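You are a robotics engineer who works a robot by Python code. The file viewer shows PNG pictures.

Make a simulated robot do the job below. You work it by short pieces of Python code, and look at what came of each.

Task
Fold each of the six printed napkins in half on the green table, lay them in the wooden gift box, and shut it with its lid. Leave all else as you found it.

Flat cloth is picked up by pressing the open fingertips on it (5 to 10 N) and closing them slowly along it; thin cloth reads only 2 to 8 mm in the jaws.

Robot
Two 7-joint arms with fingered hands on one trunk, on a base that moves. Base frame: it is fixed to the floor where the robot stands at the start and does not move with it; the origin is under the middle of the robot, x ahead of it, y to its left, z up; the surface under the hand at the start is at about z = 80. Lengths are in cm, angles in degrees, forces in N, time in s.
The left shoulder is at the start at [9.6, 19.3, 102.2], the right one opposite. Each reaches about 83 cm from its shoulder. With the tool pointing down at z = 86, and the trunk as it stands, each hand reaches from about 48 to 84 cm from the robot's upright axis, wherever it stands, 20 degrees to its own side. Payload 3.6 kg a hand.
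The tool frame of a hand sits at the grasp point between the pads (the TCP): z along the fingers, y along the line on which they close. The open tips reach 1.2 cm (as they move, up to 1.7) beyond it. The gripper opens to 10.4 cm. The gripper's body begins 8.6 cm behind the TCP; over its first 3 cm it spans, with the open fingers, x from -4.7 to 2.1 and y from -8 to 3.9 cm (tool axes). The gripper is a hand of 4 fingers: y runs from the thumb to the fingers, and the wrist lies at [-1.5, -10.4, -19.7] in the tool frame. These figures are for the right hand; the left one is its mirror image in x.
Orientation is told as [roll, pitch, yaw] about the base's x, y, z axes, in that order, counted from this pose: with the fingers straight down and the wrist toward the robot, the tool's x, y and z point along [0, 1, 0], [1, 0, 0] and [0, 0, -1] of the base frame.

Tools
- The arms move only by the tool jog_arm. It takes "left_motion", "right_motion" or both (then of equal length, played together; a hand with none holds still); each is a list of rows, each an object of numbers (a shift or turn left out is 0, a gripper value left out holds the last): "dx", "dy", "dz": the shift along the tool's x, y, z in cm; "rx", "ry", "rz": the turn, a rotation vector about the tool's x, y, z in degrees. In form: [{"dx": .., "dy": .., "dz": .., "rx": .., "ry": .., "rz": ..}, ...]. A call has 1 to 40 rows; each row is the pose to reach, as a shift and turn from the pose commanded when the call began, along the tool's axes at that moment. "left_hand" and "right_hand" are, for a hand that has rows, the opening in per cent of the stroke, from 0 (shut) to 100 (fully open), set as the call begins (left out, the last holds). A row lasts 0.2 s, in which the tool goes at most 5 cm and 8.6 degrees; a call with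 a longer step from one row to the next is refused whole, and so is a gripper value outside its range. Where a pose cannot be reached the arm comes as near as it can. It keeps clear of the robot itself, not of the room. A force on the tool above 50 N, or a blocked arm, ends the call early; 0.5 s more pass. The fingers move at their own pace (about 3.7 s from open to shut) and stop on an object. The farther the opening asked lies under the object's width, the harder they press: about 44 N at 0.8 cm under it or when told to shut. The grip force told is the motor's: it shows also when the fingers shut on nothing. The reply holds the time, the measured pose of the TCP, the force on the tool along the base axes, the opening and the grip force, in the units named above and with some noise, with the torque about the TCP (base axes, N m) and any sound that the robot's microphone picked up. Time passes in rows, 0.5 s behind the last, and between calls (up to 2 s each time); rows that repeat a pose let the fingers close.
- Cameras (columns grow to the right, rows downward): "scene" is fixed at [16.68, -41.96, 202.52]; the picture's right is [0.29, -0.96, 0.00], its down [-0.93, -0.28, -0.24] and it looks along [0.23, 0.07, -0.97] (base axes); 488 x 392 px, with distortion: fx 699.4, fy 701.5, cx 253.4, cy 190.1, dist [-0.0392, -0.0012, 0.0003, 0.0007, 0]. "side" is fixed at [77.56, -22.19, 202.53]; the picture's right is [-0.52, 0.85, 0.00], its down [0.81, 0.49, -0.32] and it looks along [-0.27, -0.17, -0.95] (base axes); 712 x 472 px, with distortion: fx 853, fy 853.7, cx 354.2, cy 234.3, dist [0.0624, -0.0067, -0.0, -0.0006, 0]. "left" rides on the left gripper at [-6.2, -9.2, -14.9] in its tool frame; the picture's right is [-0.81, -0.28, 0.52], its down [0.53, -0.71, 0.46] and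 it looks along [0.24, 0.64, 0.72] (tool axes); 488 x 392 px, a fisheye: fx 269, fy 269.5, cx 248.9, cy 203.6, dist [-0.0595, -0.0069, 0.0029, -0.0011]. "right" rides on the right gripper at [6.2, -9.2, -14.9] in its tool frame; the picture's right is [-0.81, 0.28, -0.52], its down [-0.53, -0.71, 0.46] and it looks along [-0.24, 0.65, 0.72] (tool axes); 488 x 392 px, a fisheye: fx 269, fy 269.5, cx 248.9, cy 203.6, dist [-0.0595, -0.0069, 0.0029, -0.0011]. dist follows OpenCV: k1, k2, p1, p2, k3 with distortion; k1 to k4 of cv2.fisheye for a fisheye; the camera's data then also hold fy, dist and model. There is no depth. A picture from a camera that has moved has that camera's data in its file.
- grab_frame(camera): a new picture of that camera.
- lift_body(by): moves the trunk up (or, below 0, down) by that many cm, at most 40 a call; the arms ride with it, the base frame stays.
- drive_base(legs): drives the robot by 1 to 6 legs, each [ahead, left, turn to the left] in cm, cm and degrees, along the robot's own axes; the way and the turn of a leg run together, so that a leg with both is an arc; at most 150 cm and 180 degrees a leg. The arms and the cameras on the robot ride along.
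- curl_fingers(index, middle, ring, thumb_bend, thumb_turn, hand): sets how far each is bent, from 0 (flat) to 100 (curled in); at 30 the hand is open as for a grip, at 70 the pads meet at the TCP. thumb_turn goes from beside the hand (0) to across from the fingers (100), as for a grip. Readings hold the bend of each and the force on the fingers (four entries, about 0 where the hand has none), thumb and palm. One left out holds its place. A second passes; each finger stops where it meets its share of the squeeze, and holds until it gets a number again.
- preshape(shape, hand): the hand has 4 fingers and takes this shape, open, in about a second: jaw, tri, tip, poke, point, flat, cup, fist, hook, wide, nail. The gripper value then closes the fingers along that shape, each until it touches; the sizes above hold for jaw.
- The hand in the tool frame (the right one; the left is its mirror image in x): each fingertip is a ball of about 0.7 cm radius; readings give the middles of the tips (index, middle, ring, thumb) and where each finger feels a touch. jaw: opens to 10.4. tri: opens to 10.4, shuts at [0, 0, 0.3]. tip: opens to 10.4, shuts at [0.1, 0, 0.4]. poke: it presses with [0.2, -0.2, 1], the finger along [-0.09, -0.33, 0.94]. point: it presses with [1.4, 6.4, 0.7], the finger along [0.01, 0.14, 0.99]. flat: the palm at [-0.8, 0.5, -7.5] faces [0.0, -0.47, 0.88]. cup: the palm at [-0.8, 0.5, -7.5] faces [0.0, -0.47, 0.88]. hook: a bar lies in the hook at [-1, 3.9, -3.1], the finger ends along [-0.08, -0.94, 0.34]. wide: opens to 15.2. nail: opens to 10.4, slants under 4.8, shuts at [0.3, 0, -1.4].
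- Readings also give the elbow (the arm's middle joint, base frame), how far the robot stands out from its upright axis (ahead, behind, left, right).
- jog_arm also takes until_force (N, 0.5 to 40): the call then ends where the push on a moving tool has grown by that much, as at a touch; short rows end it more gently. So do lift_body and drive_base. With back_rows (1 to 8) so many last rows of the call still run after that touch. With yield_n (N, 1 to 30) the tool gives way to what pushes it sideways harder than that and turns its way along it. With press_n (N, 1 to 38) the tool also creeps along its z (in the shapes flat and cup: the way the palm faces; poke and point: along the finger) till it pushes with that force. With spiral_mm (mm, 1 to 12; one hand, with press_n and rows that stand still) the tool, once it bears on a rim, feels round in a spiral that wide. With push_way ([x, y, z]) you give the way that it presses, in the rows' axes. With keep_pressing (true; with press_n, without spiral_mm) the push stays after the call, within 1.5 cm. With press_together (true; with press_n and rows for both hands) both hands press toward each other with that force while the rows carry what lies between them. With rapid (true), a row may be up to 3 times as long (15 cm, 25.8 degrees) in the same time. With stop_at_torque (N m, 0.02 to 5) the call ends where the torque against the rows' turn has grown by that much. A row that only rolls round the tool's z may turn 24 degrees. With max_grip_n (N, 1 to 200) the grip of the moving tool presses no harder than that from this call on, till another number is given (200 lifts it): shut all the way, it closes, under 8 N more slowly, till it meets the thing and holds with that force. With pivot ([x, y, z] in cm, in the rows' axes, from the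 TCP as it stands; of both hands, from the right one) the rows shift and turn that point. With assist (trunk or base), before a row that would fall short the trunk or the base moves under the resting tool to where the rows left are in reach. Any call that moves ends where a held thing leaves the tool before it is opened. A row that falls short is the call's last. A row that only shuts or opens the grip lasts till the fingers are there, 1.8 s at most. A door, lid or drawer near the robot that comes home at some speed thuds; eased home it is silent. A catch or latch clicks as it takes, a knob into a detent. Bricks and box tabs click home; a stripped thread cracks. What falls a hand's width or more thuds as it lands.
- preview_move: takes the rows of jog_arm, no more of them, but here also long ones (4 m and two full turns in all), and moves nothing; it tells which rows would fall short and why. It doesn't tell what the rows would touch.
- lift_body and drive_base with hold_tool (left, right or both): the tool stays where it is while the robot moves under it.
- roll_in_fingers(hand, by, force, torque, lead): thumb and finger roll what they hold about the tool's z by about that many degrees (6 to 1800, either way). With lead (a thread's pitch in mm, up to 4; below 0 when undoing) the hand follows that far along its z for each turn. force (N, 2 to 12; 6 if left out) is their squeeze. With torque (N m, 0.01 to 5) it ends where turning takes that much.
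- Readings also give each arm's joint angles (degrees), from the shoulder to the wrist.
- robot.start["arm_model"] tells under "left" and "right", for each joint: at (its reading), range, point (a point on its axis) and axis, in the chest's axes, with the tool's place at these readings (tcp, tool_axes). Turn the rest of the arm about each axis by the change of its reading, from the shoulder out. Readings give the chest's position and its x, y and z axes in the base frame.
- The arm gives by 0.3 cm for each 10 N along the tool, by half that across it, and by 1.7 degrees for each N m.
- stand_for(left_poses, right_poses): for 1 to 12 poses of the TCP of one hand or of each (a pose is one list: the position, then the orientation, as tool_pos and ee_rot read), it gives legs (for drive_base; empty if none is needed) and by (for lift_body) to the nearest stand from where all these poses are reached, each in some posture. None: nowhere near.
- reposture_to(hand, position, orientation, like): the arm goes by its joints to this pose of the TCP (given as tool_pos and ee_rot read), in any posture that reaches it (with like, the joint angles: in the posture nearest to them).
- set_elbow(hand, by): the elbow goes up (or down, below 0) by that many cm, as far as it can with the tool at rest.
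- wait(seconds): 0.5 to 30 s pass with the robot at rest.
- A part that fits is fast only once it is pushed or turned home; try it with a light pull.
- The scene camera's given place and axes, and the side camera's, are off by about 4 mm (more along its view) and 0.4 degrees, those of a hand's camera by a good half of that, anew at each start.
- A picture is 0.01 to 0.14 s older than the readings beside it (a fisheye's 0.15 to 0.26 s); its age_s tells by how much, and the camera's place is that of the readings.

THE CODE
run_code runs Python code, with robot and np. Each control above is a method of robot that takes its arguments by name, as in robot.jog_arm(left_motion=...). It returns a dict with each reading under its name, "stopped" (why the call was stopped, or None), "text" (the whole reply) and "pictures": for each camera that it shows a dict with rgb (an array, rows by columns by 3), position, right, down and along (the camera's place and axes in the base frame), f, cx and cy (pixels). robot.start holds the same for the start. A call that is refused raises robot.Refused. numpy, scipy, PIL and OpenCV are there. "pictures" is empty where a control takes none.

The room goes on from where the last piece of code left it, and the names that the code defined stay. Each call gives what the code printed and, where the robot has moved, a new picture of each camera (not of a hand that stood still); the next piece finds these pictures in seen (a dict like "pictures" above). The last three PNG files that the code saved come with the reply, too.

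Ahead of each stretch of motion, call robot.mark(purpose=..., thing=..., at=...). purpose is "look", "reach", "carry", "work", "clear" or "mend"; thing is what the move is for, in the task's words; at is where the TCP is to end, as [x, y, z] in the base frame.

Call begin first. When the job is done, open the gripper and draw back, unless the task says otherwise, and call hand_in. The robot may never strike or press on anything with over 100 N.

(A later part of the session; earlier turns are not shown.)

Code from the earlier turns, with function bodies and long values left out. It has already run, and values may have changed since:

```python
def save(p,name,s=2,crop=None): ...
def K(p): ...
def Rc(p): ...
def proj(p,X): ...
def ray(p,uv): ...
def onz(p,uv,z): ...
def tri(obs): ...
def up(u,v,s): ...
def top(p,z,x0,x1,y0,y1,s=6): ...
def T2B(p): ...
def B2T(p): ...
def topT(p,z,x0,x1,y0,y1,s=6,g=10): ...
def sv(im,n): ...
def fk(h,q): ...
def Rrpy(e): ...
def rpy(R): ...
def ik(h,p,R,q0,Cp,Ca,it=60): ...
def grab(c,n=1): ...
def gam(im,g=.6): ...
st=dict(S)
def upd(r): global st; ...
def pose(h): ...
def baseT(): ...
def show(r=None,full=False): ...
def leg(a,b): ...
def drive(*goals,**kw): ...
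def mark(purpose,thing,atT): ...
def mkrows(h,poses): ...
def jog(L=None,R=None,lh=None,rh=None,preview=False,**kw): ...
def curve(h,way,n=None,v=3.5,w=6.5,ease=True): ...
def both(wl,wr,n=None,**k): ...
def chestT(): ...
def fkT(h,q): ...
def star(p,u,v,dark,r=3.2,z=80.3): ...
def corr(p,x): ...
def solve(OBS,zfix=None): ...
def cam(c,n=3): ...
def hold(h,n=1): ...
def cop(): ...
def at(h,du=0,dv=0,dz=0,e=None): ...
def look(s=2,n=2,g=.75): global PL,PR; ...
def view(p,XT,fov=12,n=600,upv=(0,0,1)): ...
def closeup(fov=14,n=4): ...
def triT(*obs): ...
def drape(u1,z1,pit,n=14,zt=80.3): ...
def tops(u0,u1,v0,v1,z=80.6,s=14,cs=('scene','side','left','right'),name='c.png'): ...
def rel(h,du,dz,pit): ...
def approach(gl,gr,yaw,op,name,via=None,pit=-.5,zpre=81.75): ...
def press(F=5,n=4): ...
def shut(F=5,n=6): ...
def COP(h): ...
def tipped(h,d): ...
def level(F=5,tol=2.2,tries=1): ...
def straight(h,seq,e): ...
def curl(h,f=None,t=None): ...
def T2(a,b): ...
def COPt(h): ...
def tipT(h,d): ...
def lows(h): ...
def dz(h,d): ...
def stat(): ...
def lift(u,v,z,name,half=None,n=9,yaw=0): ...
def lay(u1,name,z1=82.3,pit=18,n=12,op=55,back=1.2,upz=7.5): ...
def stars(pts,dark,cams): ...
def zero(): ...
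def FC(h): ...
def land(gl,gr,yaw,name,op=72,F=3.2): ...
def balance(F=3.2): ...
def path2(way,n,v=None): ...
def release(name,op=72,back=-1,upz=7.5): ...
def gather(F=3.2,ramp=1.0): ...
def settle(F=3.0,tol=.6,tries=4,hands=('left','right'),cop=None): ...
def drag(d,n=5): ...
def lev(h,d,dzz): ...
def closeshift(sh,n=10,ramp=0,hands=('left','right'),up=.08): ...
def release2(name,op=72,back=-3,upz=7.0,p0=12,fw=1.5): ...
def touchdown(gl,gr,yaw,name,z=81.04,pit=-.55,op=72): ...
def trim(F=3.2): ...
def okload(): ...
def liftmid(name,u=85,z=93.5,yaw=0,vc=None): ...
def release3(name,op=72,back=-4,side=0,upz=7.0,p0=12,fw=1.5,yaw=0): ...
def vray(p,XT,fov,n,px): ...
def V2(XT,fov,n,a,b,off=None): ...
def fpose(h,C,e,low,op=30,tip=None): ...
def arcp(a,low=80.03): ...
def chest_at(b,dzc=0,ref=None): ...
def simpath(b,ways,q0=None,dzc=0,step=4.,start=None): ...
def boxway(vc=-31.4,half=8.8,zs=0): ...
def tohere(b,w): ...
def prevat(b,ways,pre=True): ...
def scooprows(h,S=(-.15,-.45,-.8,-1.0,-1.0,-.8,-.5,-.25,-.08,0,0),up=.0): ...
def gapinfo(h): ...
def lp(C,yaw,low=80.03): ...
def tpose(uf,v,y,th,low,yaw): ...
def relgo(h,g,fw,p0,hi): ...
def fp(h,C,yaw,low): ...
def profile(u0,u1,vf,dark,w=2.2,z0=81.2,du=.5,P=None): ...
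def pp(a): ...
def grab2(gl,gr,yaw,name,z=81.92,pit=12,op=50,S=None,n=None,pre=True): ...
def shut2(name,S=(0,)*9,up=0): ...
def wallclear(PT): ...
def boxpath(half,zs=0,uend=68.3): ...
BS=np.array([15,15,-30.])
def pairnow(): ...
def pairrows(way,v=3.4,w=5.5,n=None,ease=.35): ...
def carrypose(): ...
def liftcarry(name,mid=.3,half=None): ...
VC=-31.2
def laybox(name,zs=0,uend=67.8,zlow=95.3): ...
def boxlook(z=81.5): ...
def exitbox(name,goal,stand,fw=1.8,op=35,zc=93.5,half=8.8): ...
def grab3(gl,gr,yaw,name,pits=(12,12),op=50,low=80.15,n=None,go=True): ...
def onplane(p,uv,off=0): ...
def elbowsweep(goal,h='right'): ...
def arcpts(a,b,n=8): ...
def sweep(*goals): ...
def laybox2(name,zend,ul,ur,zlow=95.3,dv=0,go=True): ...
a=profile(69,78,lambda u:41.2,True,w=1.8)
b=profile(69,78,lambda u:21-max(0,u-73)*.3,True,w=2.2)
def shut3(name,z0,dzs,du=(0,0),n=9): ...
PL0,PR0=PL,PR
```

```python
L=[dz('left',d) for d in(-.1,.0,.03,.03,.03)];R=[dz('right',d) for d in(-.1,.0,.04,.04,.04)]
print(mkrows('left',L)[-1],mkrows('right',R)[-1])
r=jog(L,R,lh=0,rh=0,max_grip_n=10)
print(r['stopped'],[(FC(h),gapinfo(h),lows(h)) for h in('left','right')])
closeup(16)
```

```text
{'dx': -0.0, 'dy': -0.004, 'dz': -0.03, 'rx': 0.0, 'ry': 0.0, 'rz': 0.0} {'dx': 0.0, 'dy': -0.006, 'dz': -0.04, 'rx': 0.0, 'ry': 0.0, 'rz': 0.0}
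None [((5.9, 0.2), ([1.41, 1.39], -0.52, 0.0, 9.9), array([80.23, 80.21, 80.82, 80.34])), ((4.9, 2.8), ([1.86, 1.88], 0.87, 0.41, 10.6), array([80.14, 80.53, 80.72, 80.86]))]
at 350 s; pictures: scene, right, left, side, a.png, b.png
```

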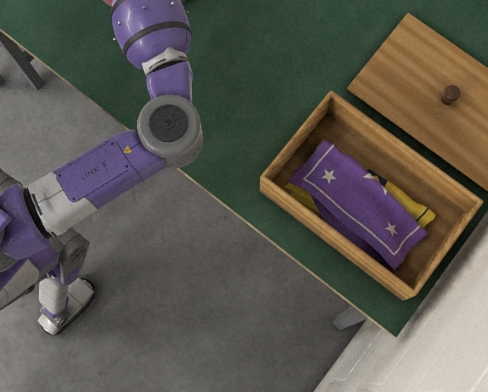

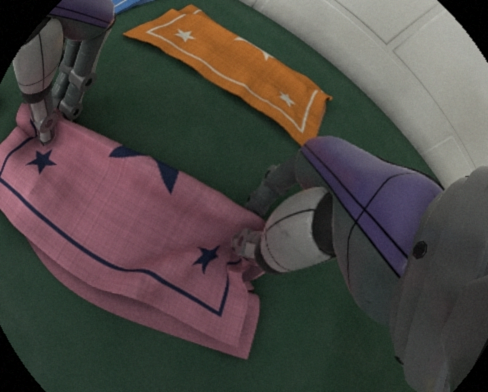

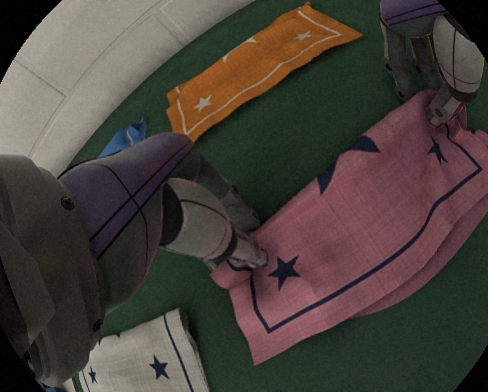

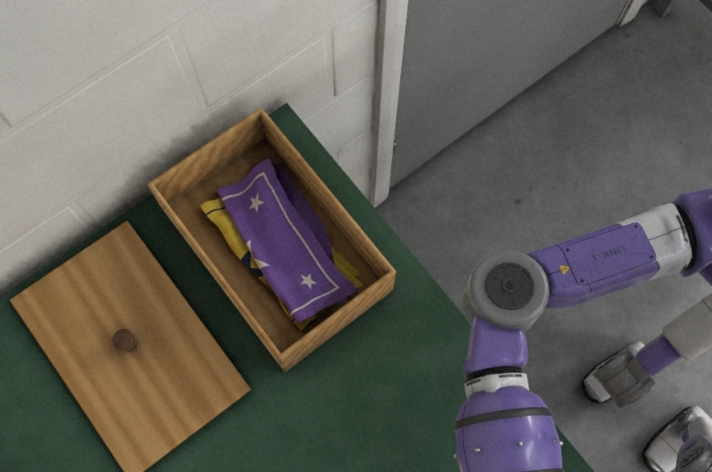

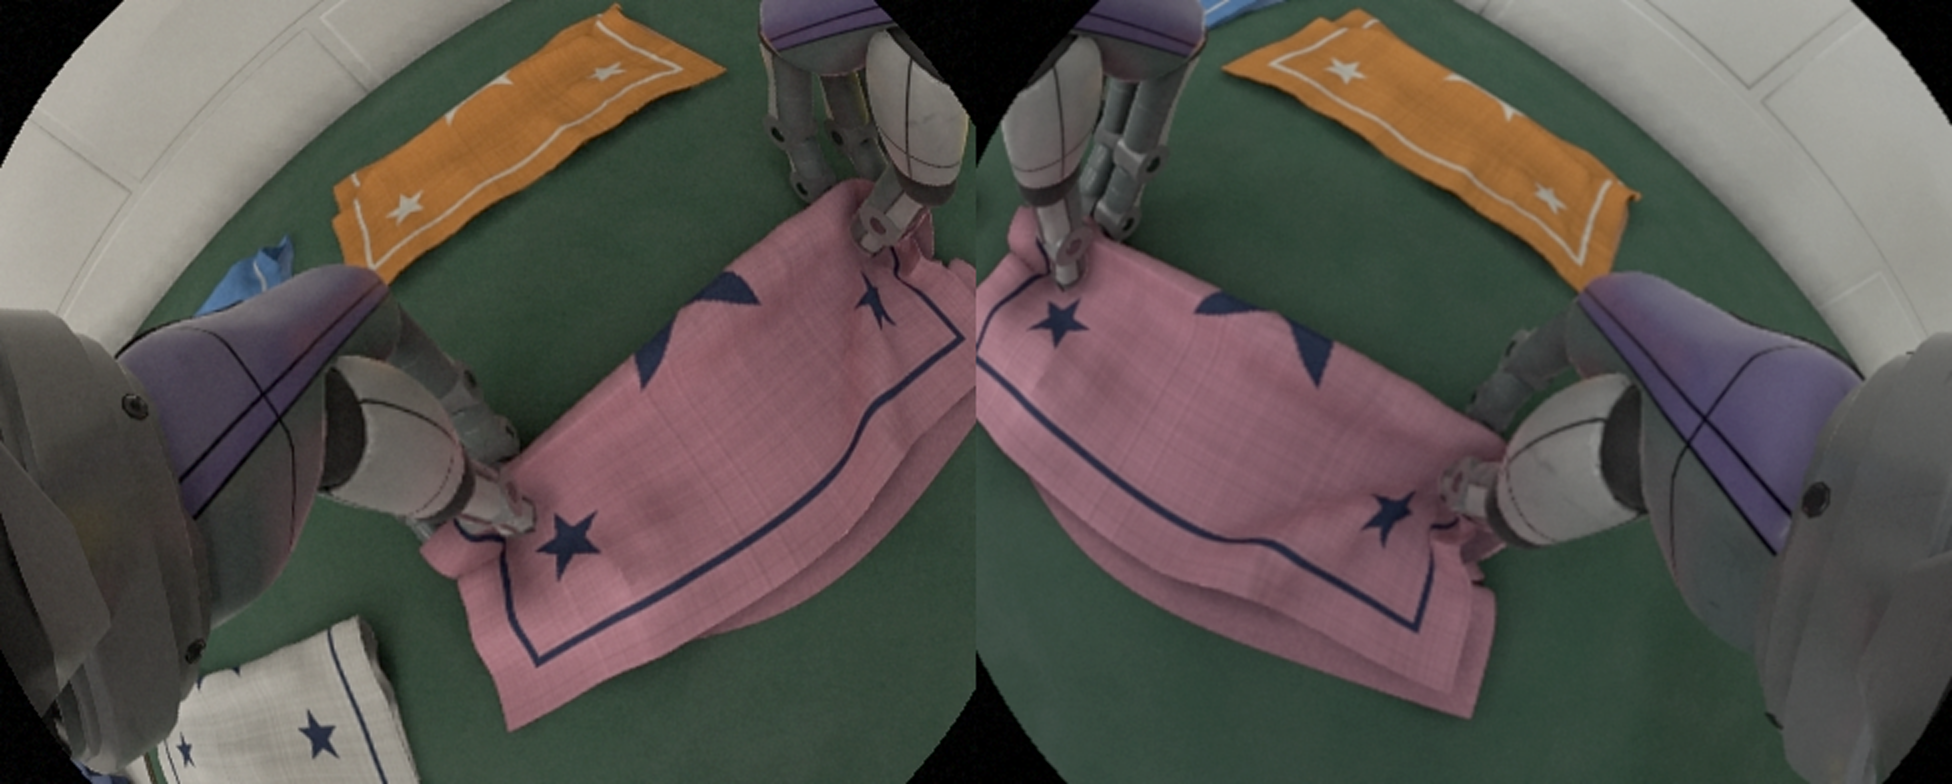

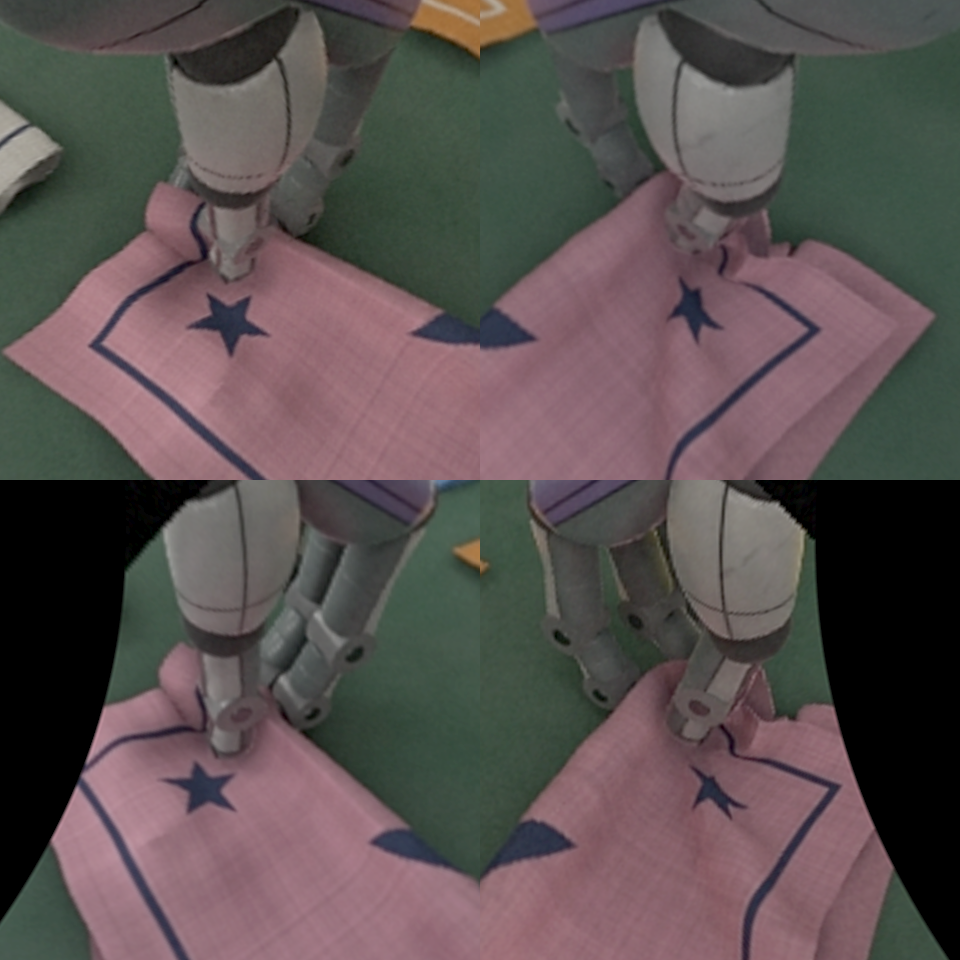

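```python
for h in('left','right'): print(h,np.array(st[h+'_fingertips']).round(2).tolist(),st[h+'_finger forces'],pose(h)[0].round(2))
print([k for k in st if k.startswith('left')])
sv(gam(np.hstack([topT(p,80.5,62,82,14,50,20,5) for p in (PL,PR)]),.7),'c.png')
```

```text
left [[-0.51, 0.83, 0.4], [1.1, 0.15, 0.52], [2.86, -0.01, -0.08], [-0.12, -0.52, 0.49]] [0.1, 0.0, 0.0, 0.0, 0.1, 0.1] [74.9  39.81 81.45]
right [[0.64, 2.65, 0.3], [-1.09, -0.15, 0.31], [-2.8, 1.0, -0.05], [0.41, 0.87, -0.17]] [3.9, 0.0, 0.1, 0.1, 0.1, 0.1] [74.82 22.47 81.52]
['left_tool_pos', 'left_ee_rot', 'left_contact_force', 'left_ft_torque', 'left_opening', 'left_gripper_force', 'left_shape', 'left_bend', 'left_finger forces', 'left_fingertips', 'left_joint angles', 'left_elbow', "left joints allow a turn about the tool's z of", 'left_mean force', 'left_touch']
at 350 s; pictures: c.png
```

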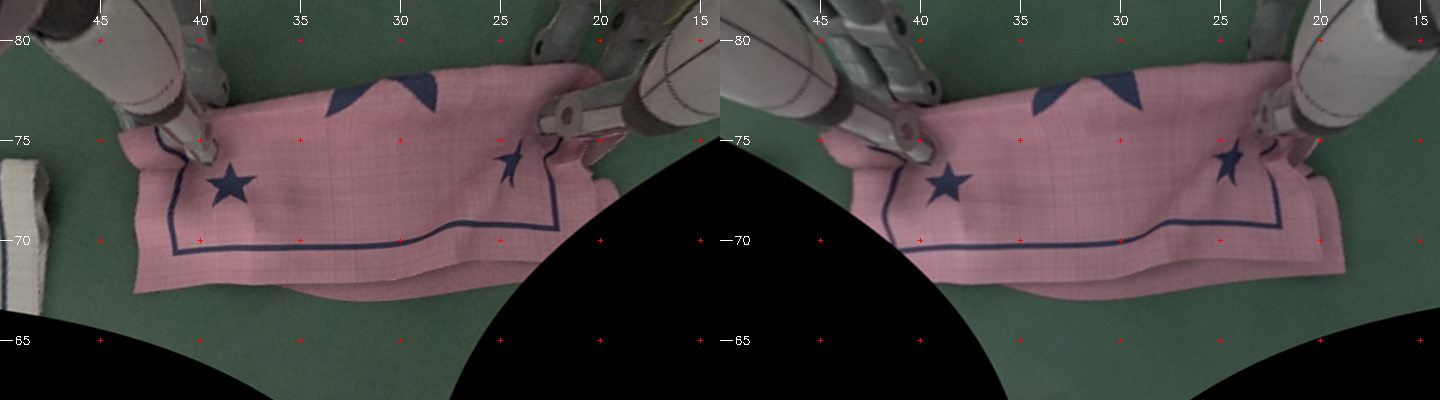

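```python
mark('carry','pink napkin',[68.3,VC,84.5])
L=[dz('left',d) for d in(.3,.6,1.0,1.6,2.2)];R=[dz('right',d) for d in(.3,.6,1.0,1.6,2.2)]
r=jog(L,R)
print(r['stopped'],[(FC(h),gapinfo(h),lows(h)) for h in('left','right')])
for h in('left','right'): print(h,np.array(st[h+'_fingertips']).round(2).tolist(),st[h+'_finger forces'],pose(h)[0].round(2))
closeup(16)
```

```text
None [((-0.2, 3.8), ([1.41, 1.39], -0.52, 0.0, 9.9), array([82.19, 82.17, 82.79, 82.31])), ((0.2, 0.2), ([1.71, 1.92], 0.88, 0.23, 9.9), array([82.07, 82.47, 82.62, 82.64]))]
left [[-0.51, 0.83, 0.4], [1.1, 0.15, 0.52], [2.86, -0.01, -0.08], [-0.12, -0.52, 0.49]] [0.1, 0.0, 0.1, 0.0, 0.1, 0.1] [74.84 39.87 83.41]
right [[0.62, 2.54, 0.26], [-1.12, -0.3, 0.3], [-2.8, 1.0, -0.05], [0.35, 0.88, -0.06]] [0.1, 0.1, 0.0, 0.0, 0.0, 0.0] [74.76 22.42 83.42]
at 352 s; pictures: scene, right, left, side, a.png, b.png
```

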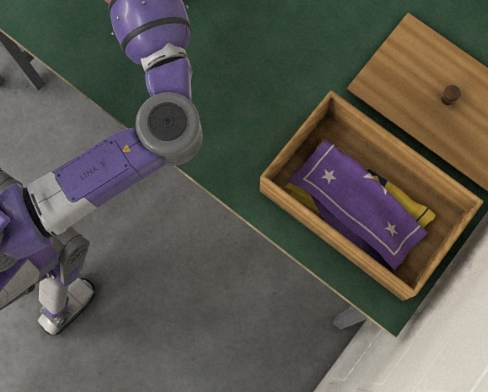

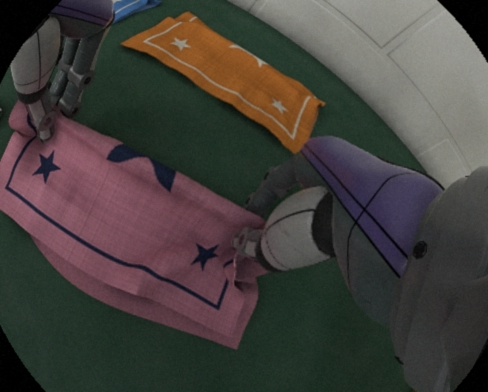

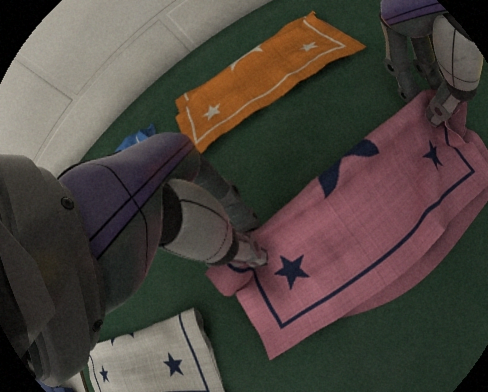

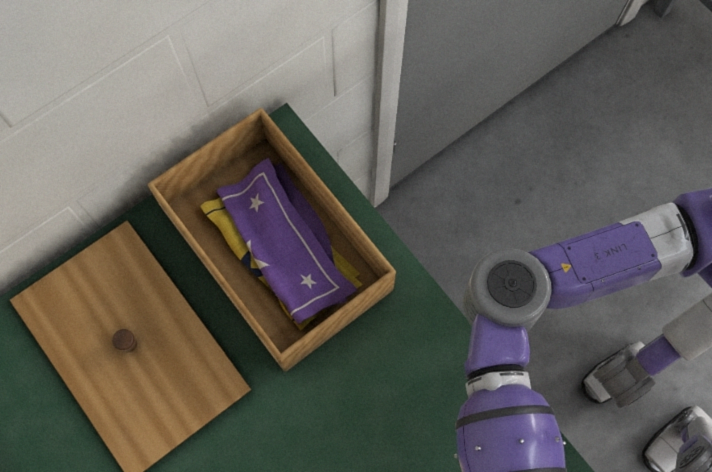

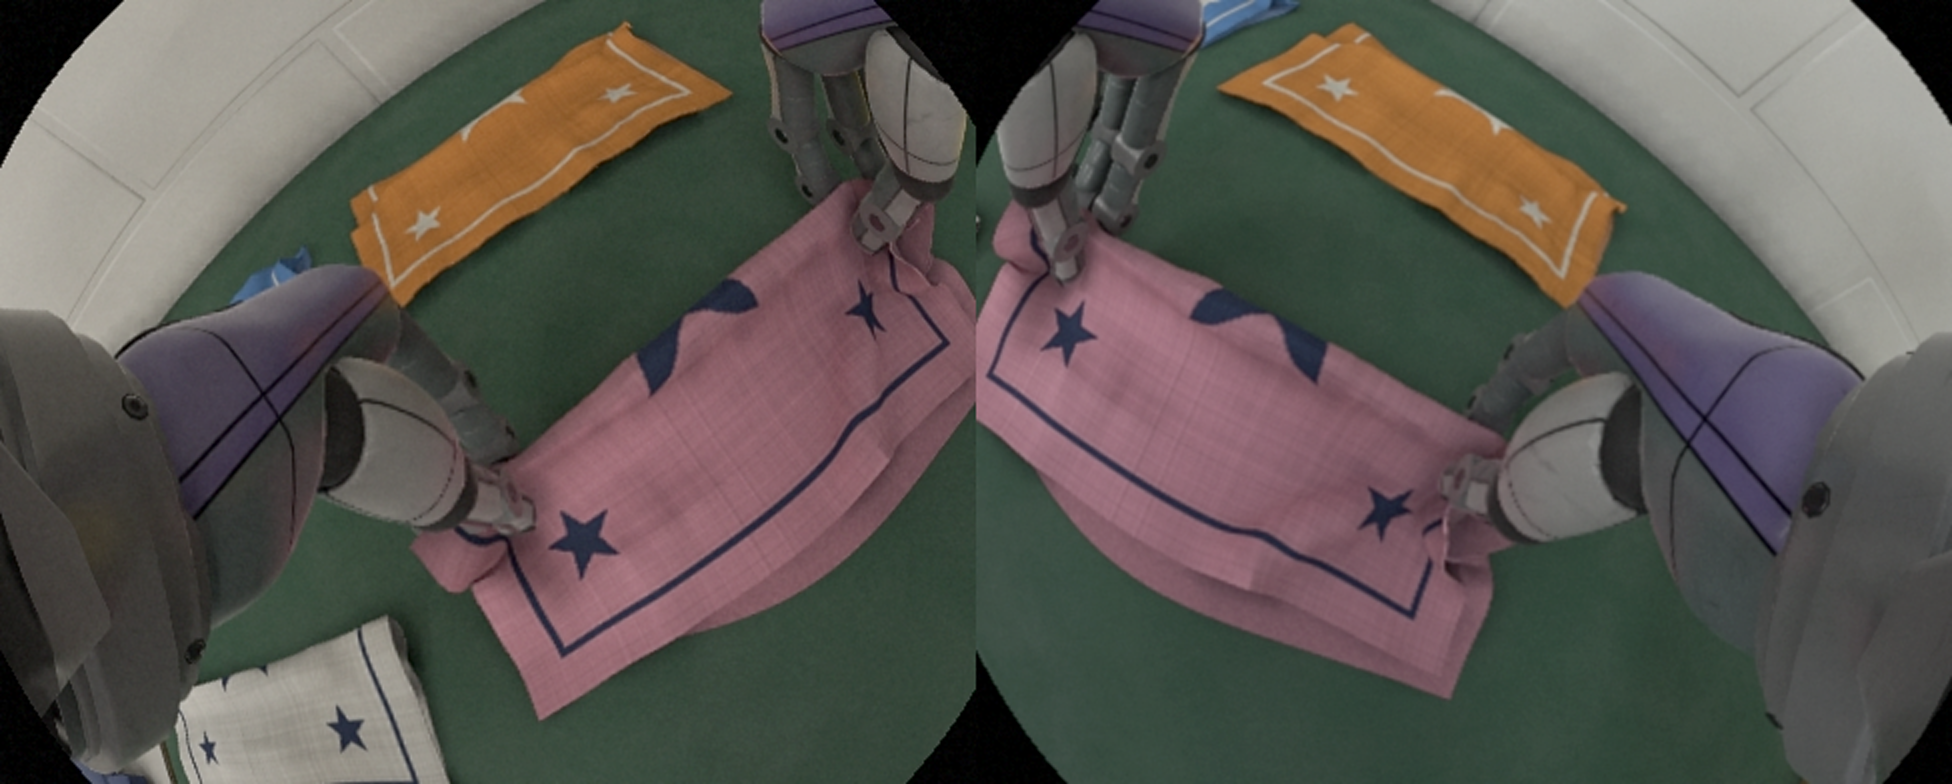

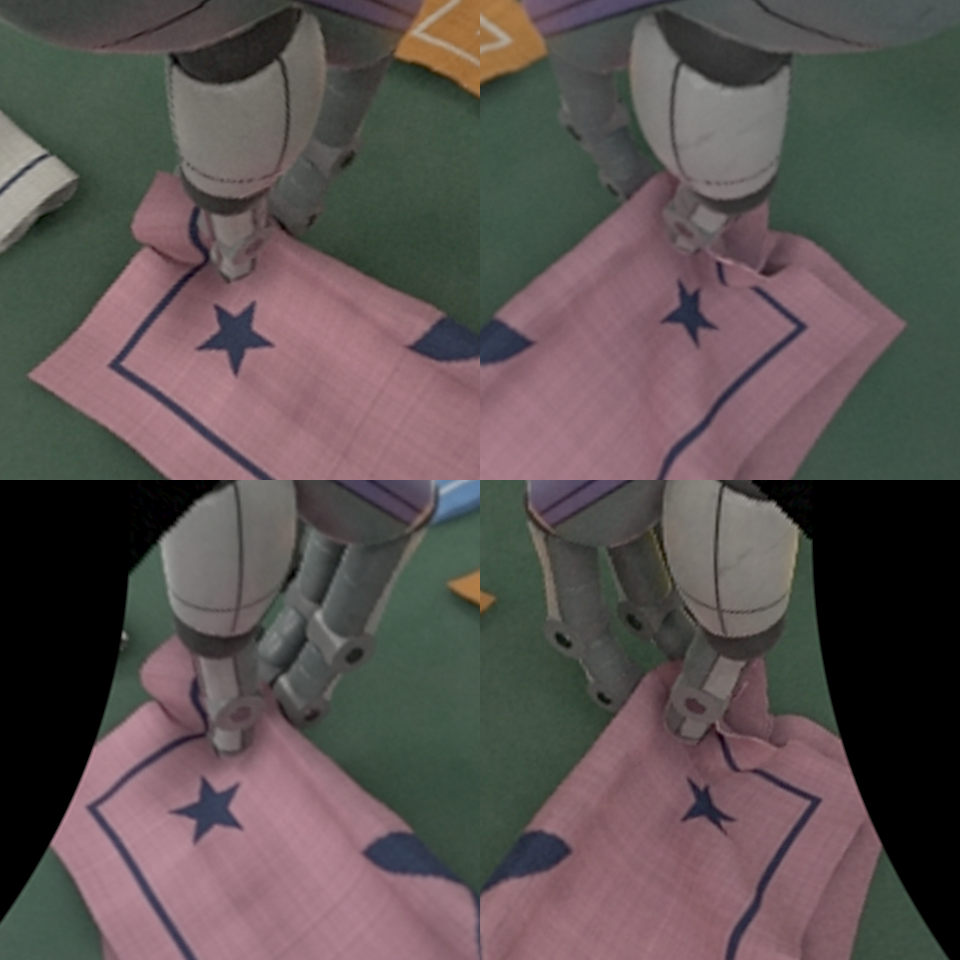

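```python
r=liftcarry('pink napkin',mid=.22)
ok=r is not None and min(gapinfo('left')[0][0],gapinfo('right')[0][0])>1.25
print(ok,sweep(BS))
closeup(30)
```

```text
None 15 ([1.44, 1.15], -0.4, 0.0, 9.7) ([1.71, 1.92], 0.88, 0.23, 9.7)
True 6.4
at 356 s; pictures: scene, right, left, side, a.png, b.png
```

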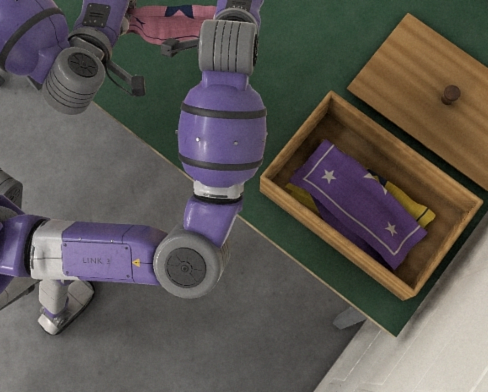

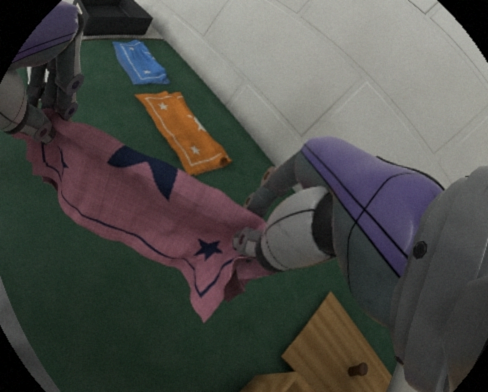

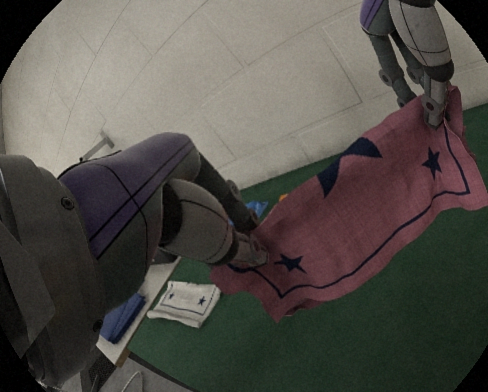

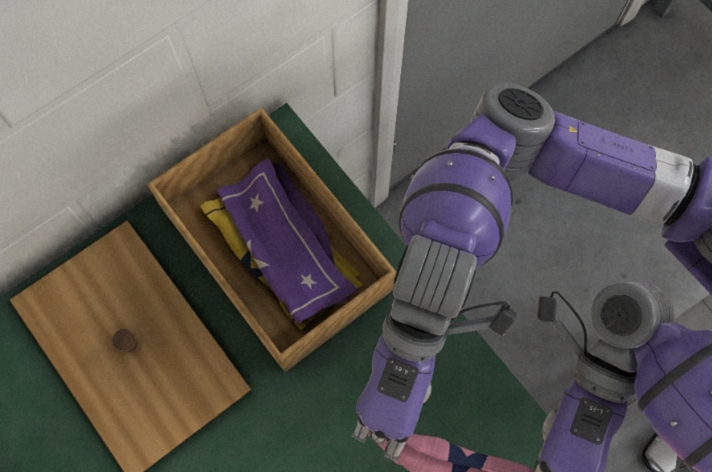

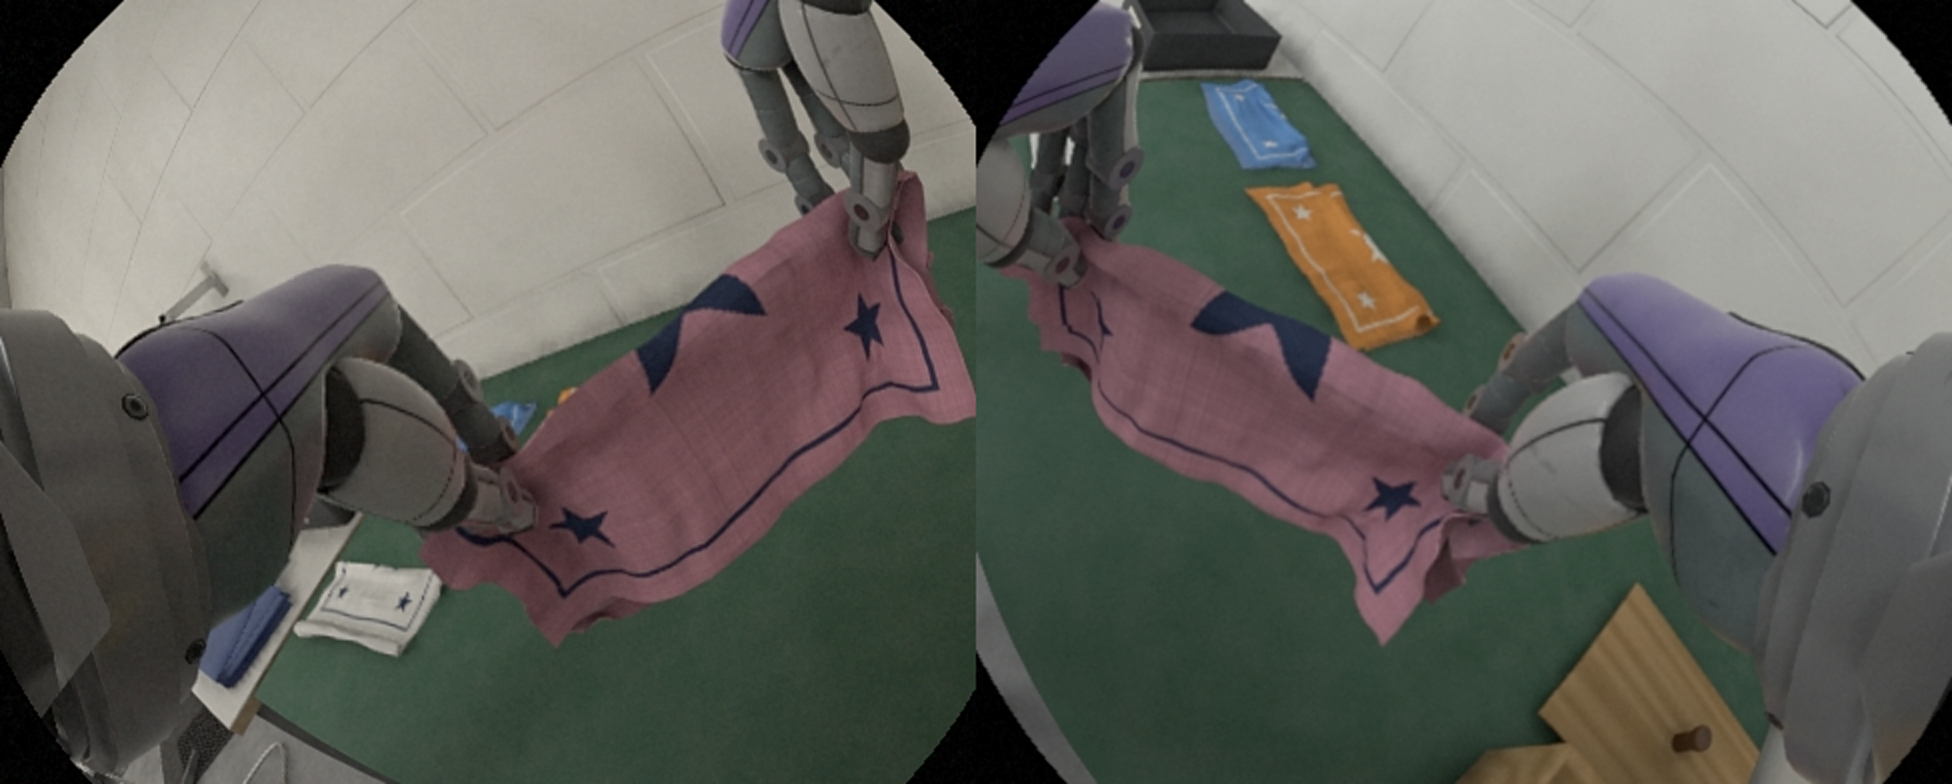

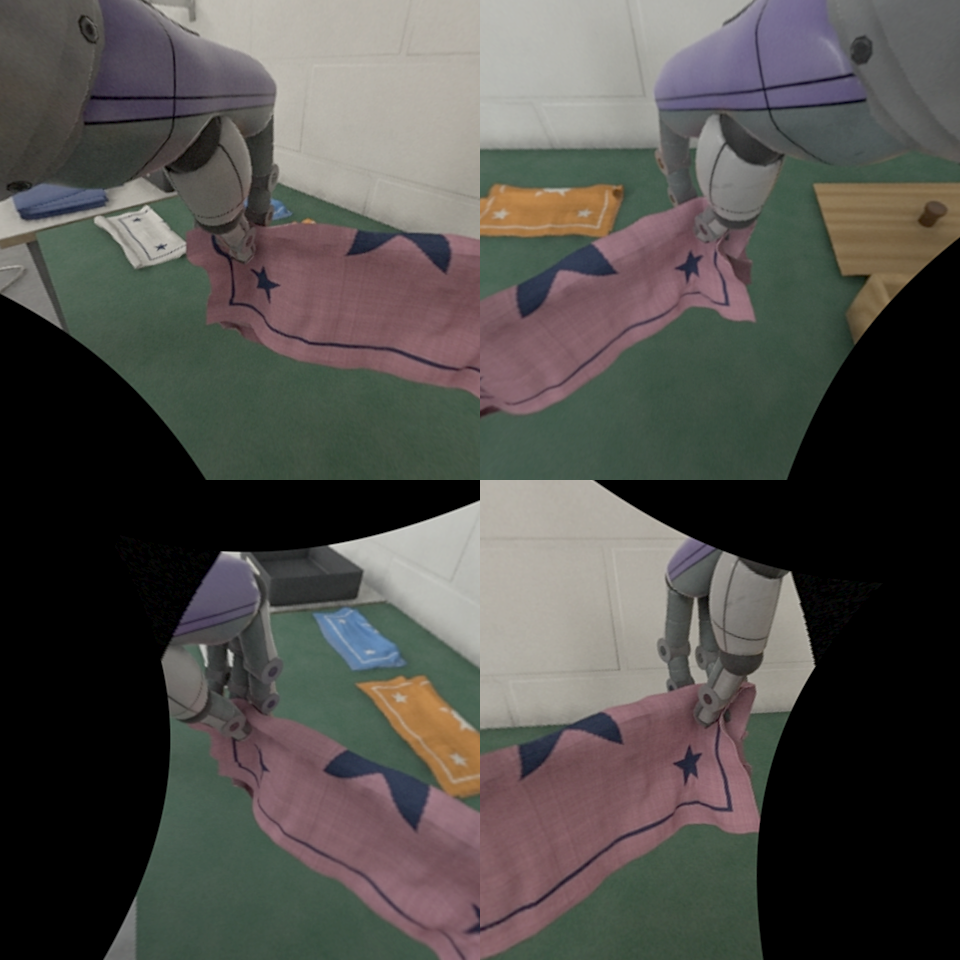

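```python
from scipy.ndimage import gaussian_filter, uniform_filter
def stackmap(z0=80.6,z1=90,u=(57,75),v=(-46,-16),s=6,n=8,win=15):
    A=cam('scene',n);B=cam('side',n);Z=np.arange(z0,z1,.2);C=[]
    def f(p,z):
        im=topT(p,z,u[0],u[1],v[0],v[1],s,0).astype(float);g=np.log(im+12);return g-gaussian_filter(g,(9,9,0))
    for z in Z:
        a,b=f(A,z),f(B,z);num=uniform_filter((a*b).sum(2),win);den=np.sqrt(uniform_filter((a*a).sum(2),win)*uniform_filter((b*b).sum(2),win))+.002
        C.append(num/den)
    C=np.array(C);H=Z[C.argmax(0)];Q=C.max(0)
    us=np.arange(u[1]-2,u[0],-2.);vs=np.arange(v[1]-2,v[0],-2.)
    print('    '+' '.join('%4d'%x for x in vs))
    for a in us: print('%3d '%a+' '.join(('%4.1f'%H[int((u[1]-a)*s),int((v[1]-b)*s)] if Q[int((u[1]-a)*s),int((v[1]-b)*s)]>.72 else '  . ') for b in vs))
    return A,B
A,B=stackmap()
mark('carry','pink napkin',[68.6,VC,85])
r=drive(BS);print(r['stopped'],baseT(),pairnow(),gapinfo('left'),gapinfo('right'))
look(n=2)
```

```text
-18  -20  -22  -24  -26  -28  -30  -32  -34  -36  -38  -40  -42  -44
 73 85.2   .    .    .  90.0 88.8 81.0 80.8 80.8 80.8 80.8 81.4 81.4 80.6
 71   .    .    .    .  82.6 82.4   .    .  81.4 81.4 81.6   .    .    . 
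 69   .  83.2 83.0 82.2 82.4   .    .  82.4 82.4 82.2 82.0   .  82.4   . 
 67 82.6 82.8   .    .    .    .    .  82.0 82.0 82.0 82.0 82.2   .    . 
 65 81.6 82.0   .  81.8   .    .    .    .    .    .    .  82.2 82.0   . 
 63   .  81.2 80.8 80.6 80.6 80.6 80.8 81.0 81.4   .    .    .    .  82.4
 61   .  81.0 81.2 81.0 81.0 80.8 80.8 81.0 81.4 82.0 82.6 82.6 84.0 83.2
 59   .    .    .    .    .    .    .    .    .    .  81.8   .    .    . 
None [ 14.76450971  14.89012267 -29.3       ] [ 52.57034236 -28.51438767 101.96         0.97158247 -25.
  -5.9          8.64273684] ([1.44, 1.31], -0.4, 0.0, 9.6) ([1.71, 1.92], 0.88, 0.23, 10.2)
at 359 s; pictures: scene, right, left, side, a.png
```

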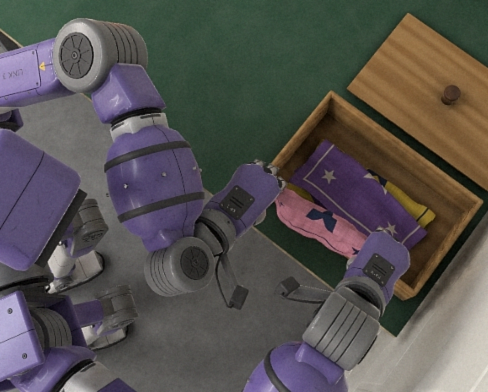

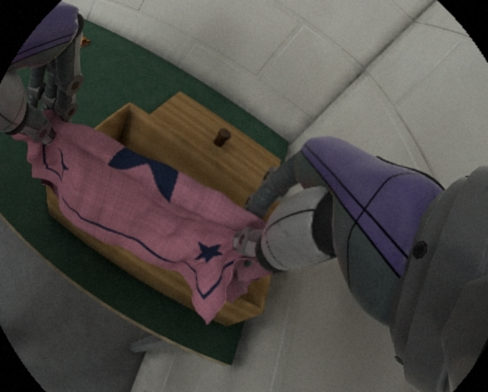

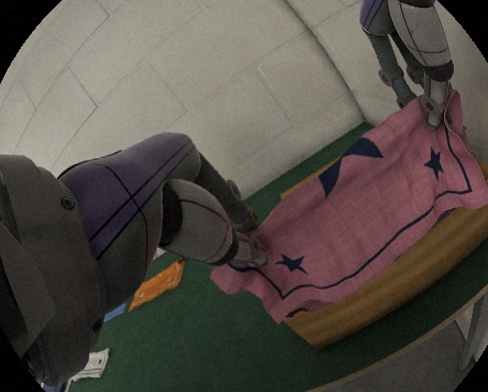

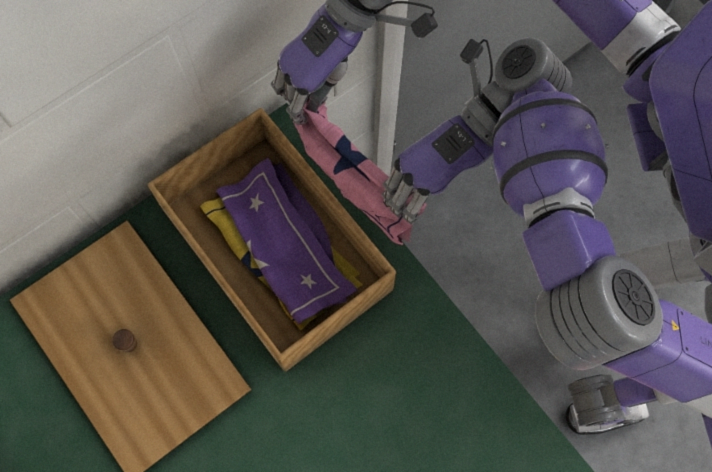

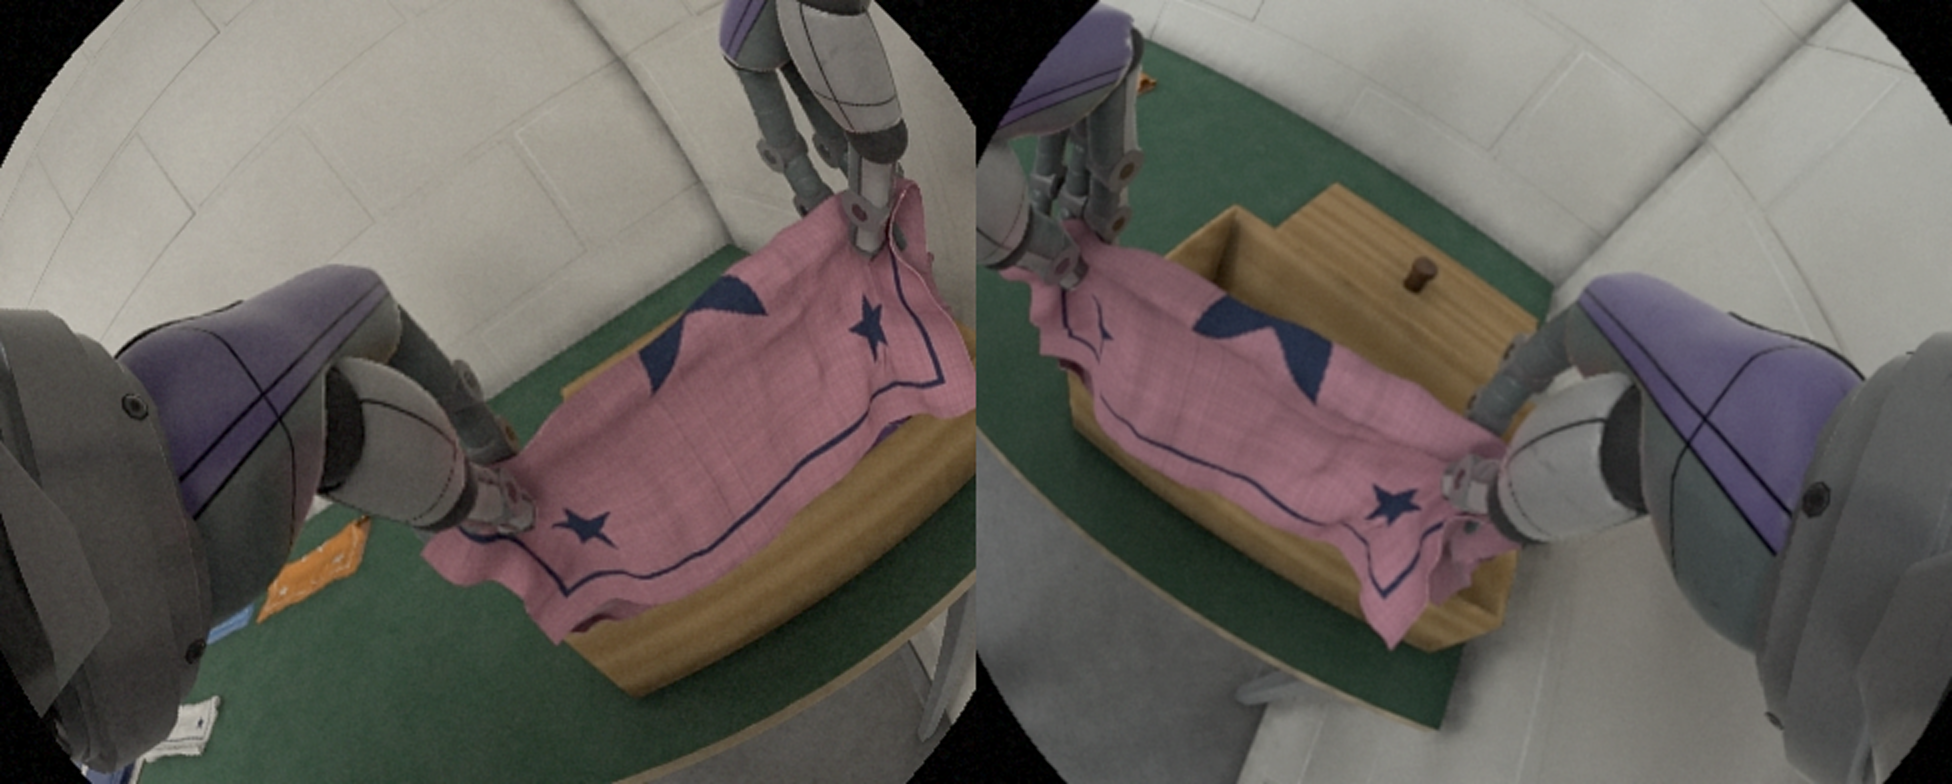

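```python
zero()
r=laybox2('pink napkin',84.5,69.0,67.9,zlow=93.7)
print([(FC(h),lows(h)) for h in('left','right')])
boxlook(82.5)
```

```text
wall 2.6
None 15 ([1.44, 1.31], -0.4, 0.0, 10.0) ([1.71, 1.92], 0.88, 0.2, 9.8)
[((0.8, -3.9), array([83.22, 83.31, 83.86, 83.39])), ((0.1, -0.1), array([83.48, 83.53, 83.77, 83.85]))]
at 365 s; pictures: scene, right, left, side, a.png, c.png
```

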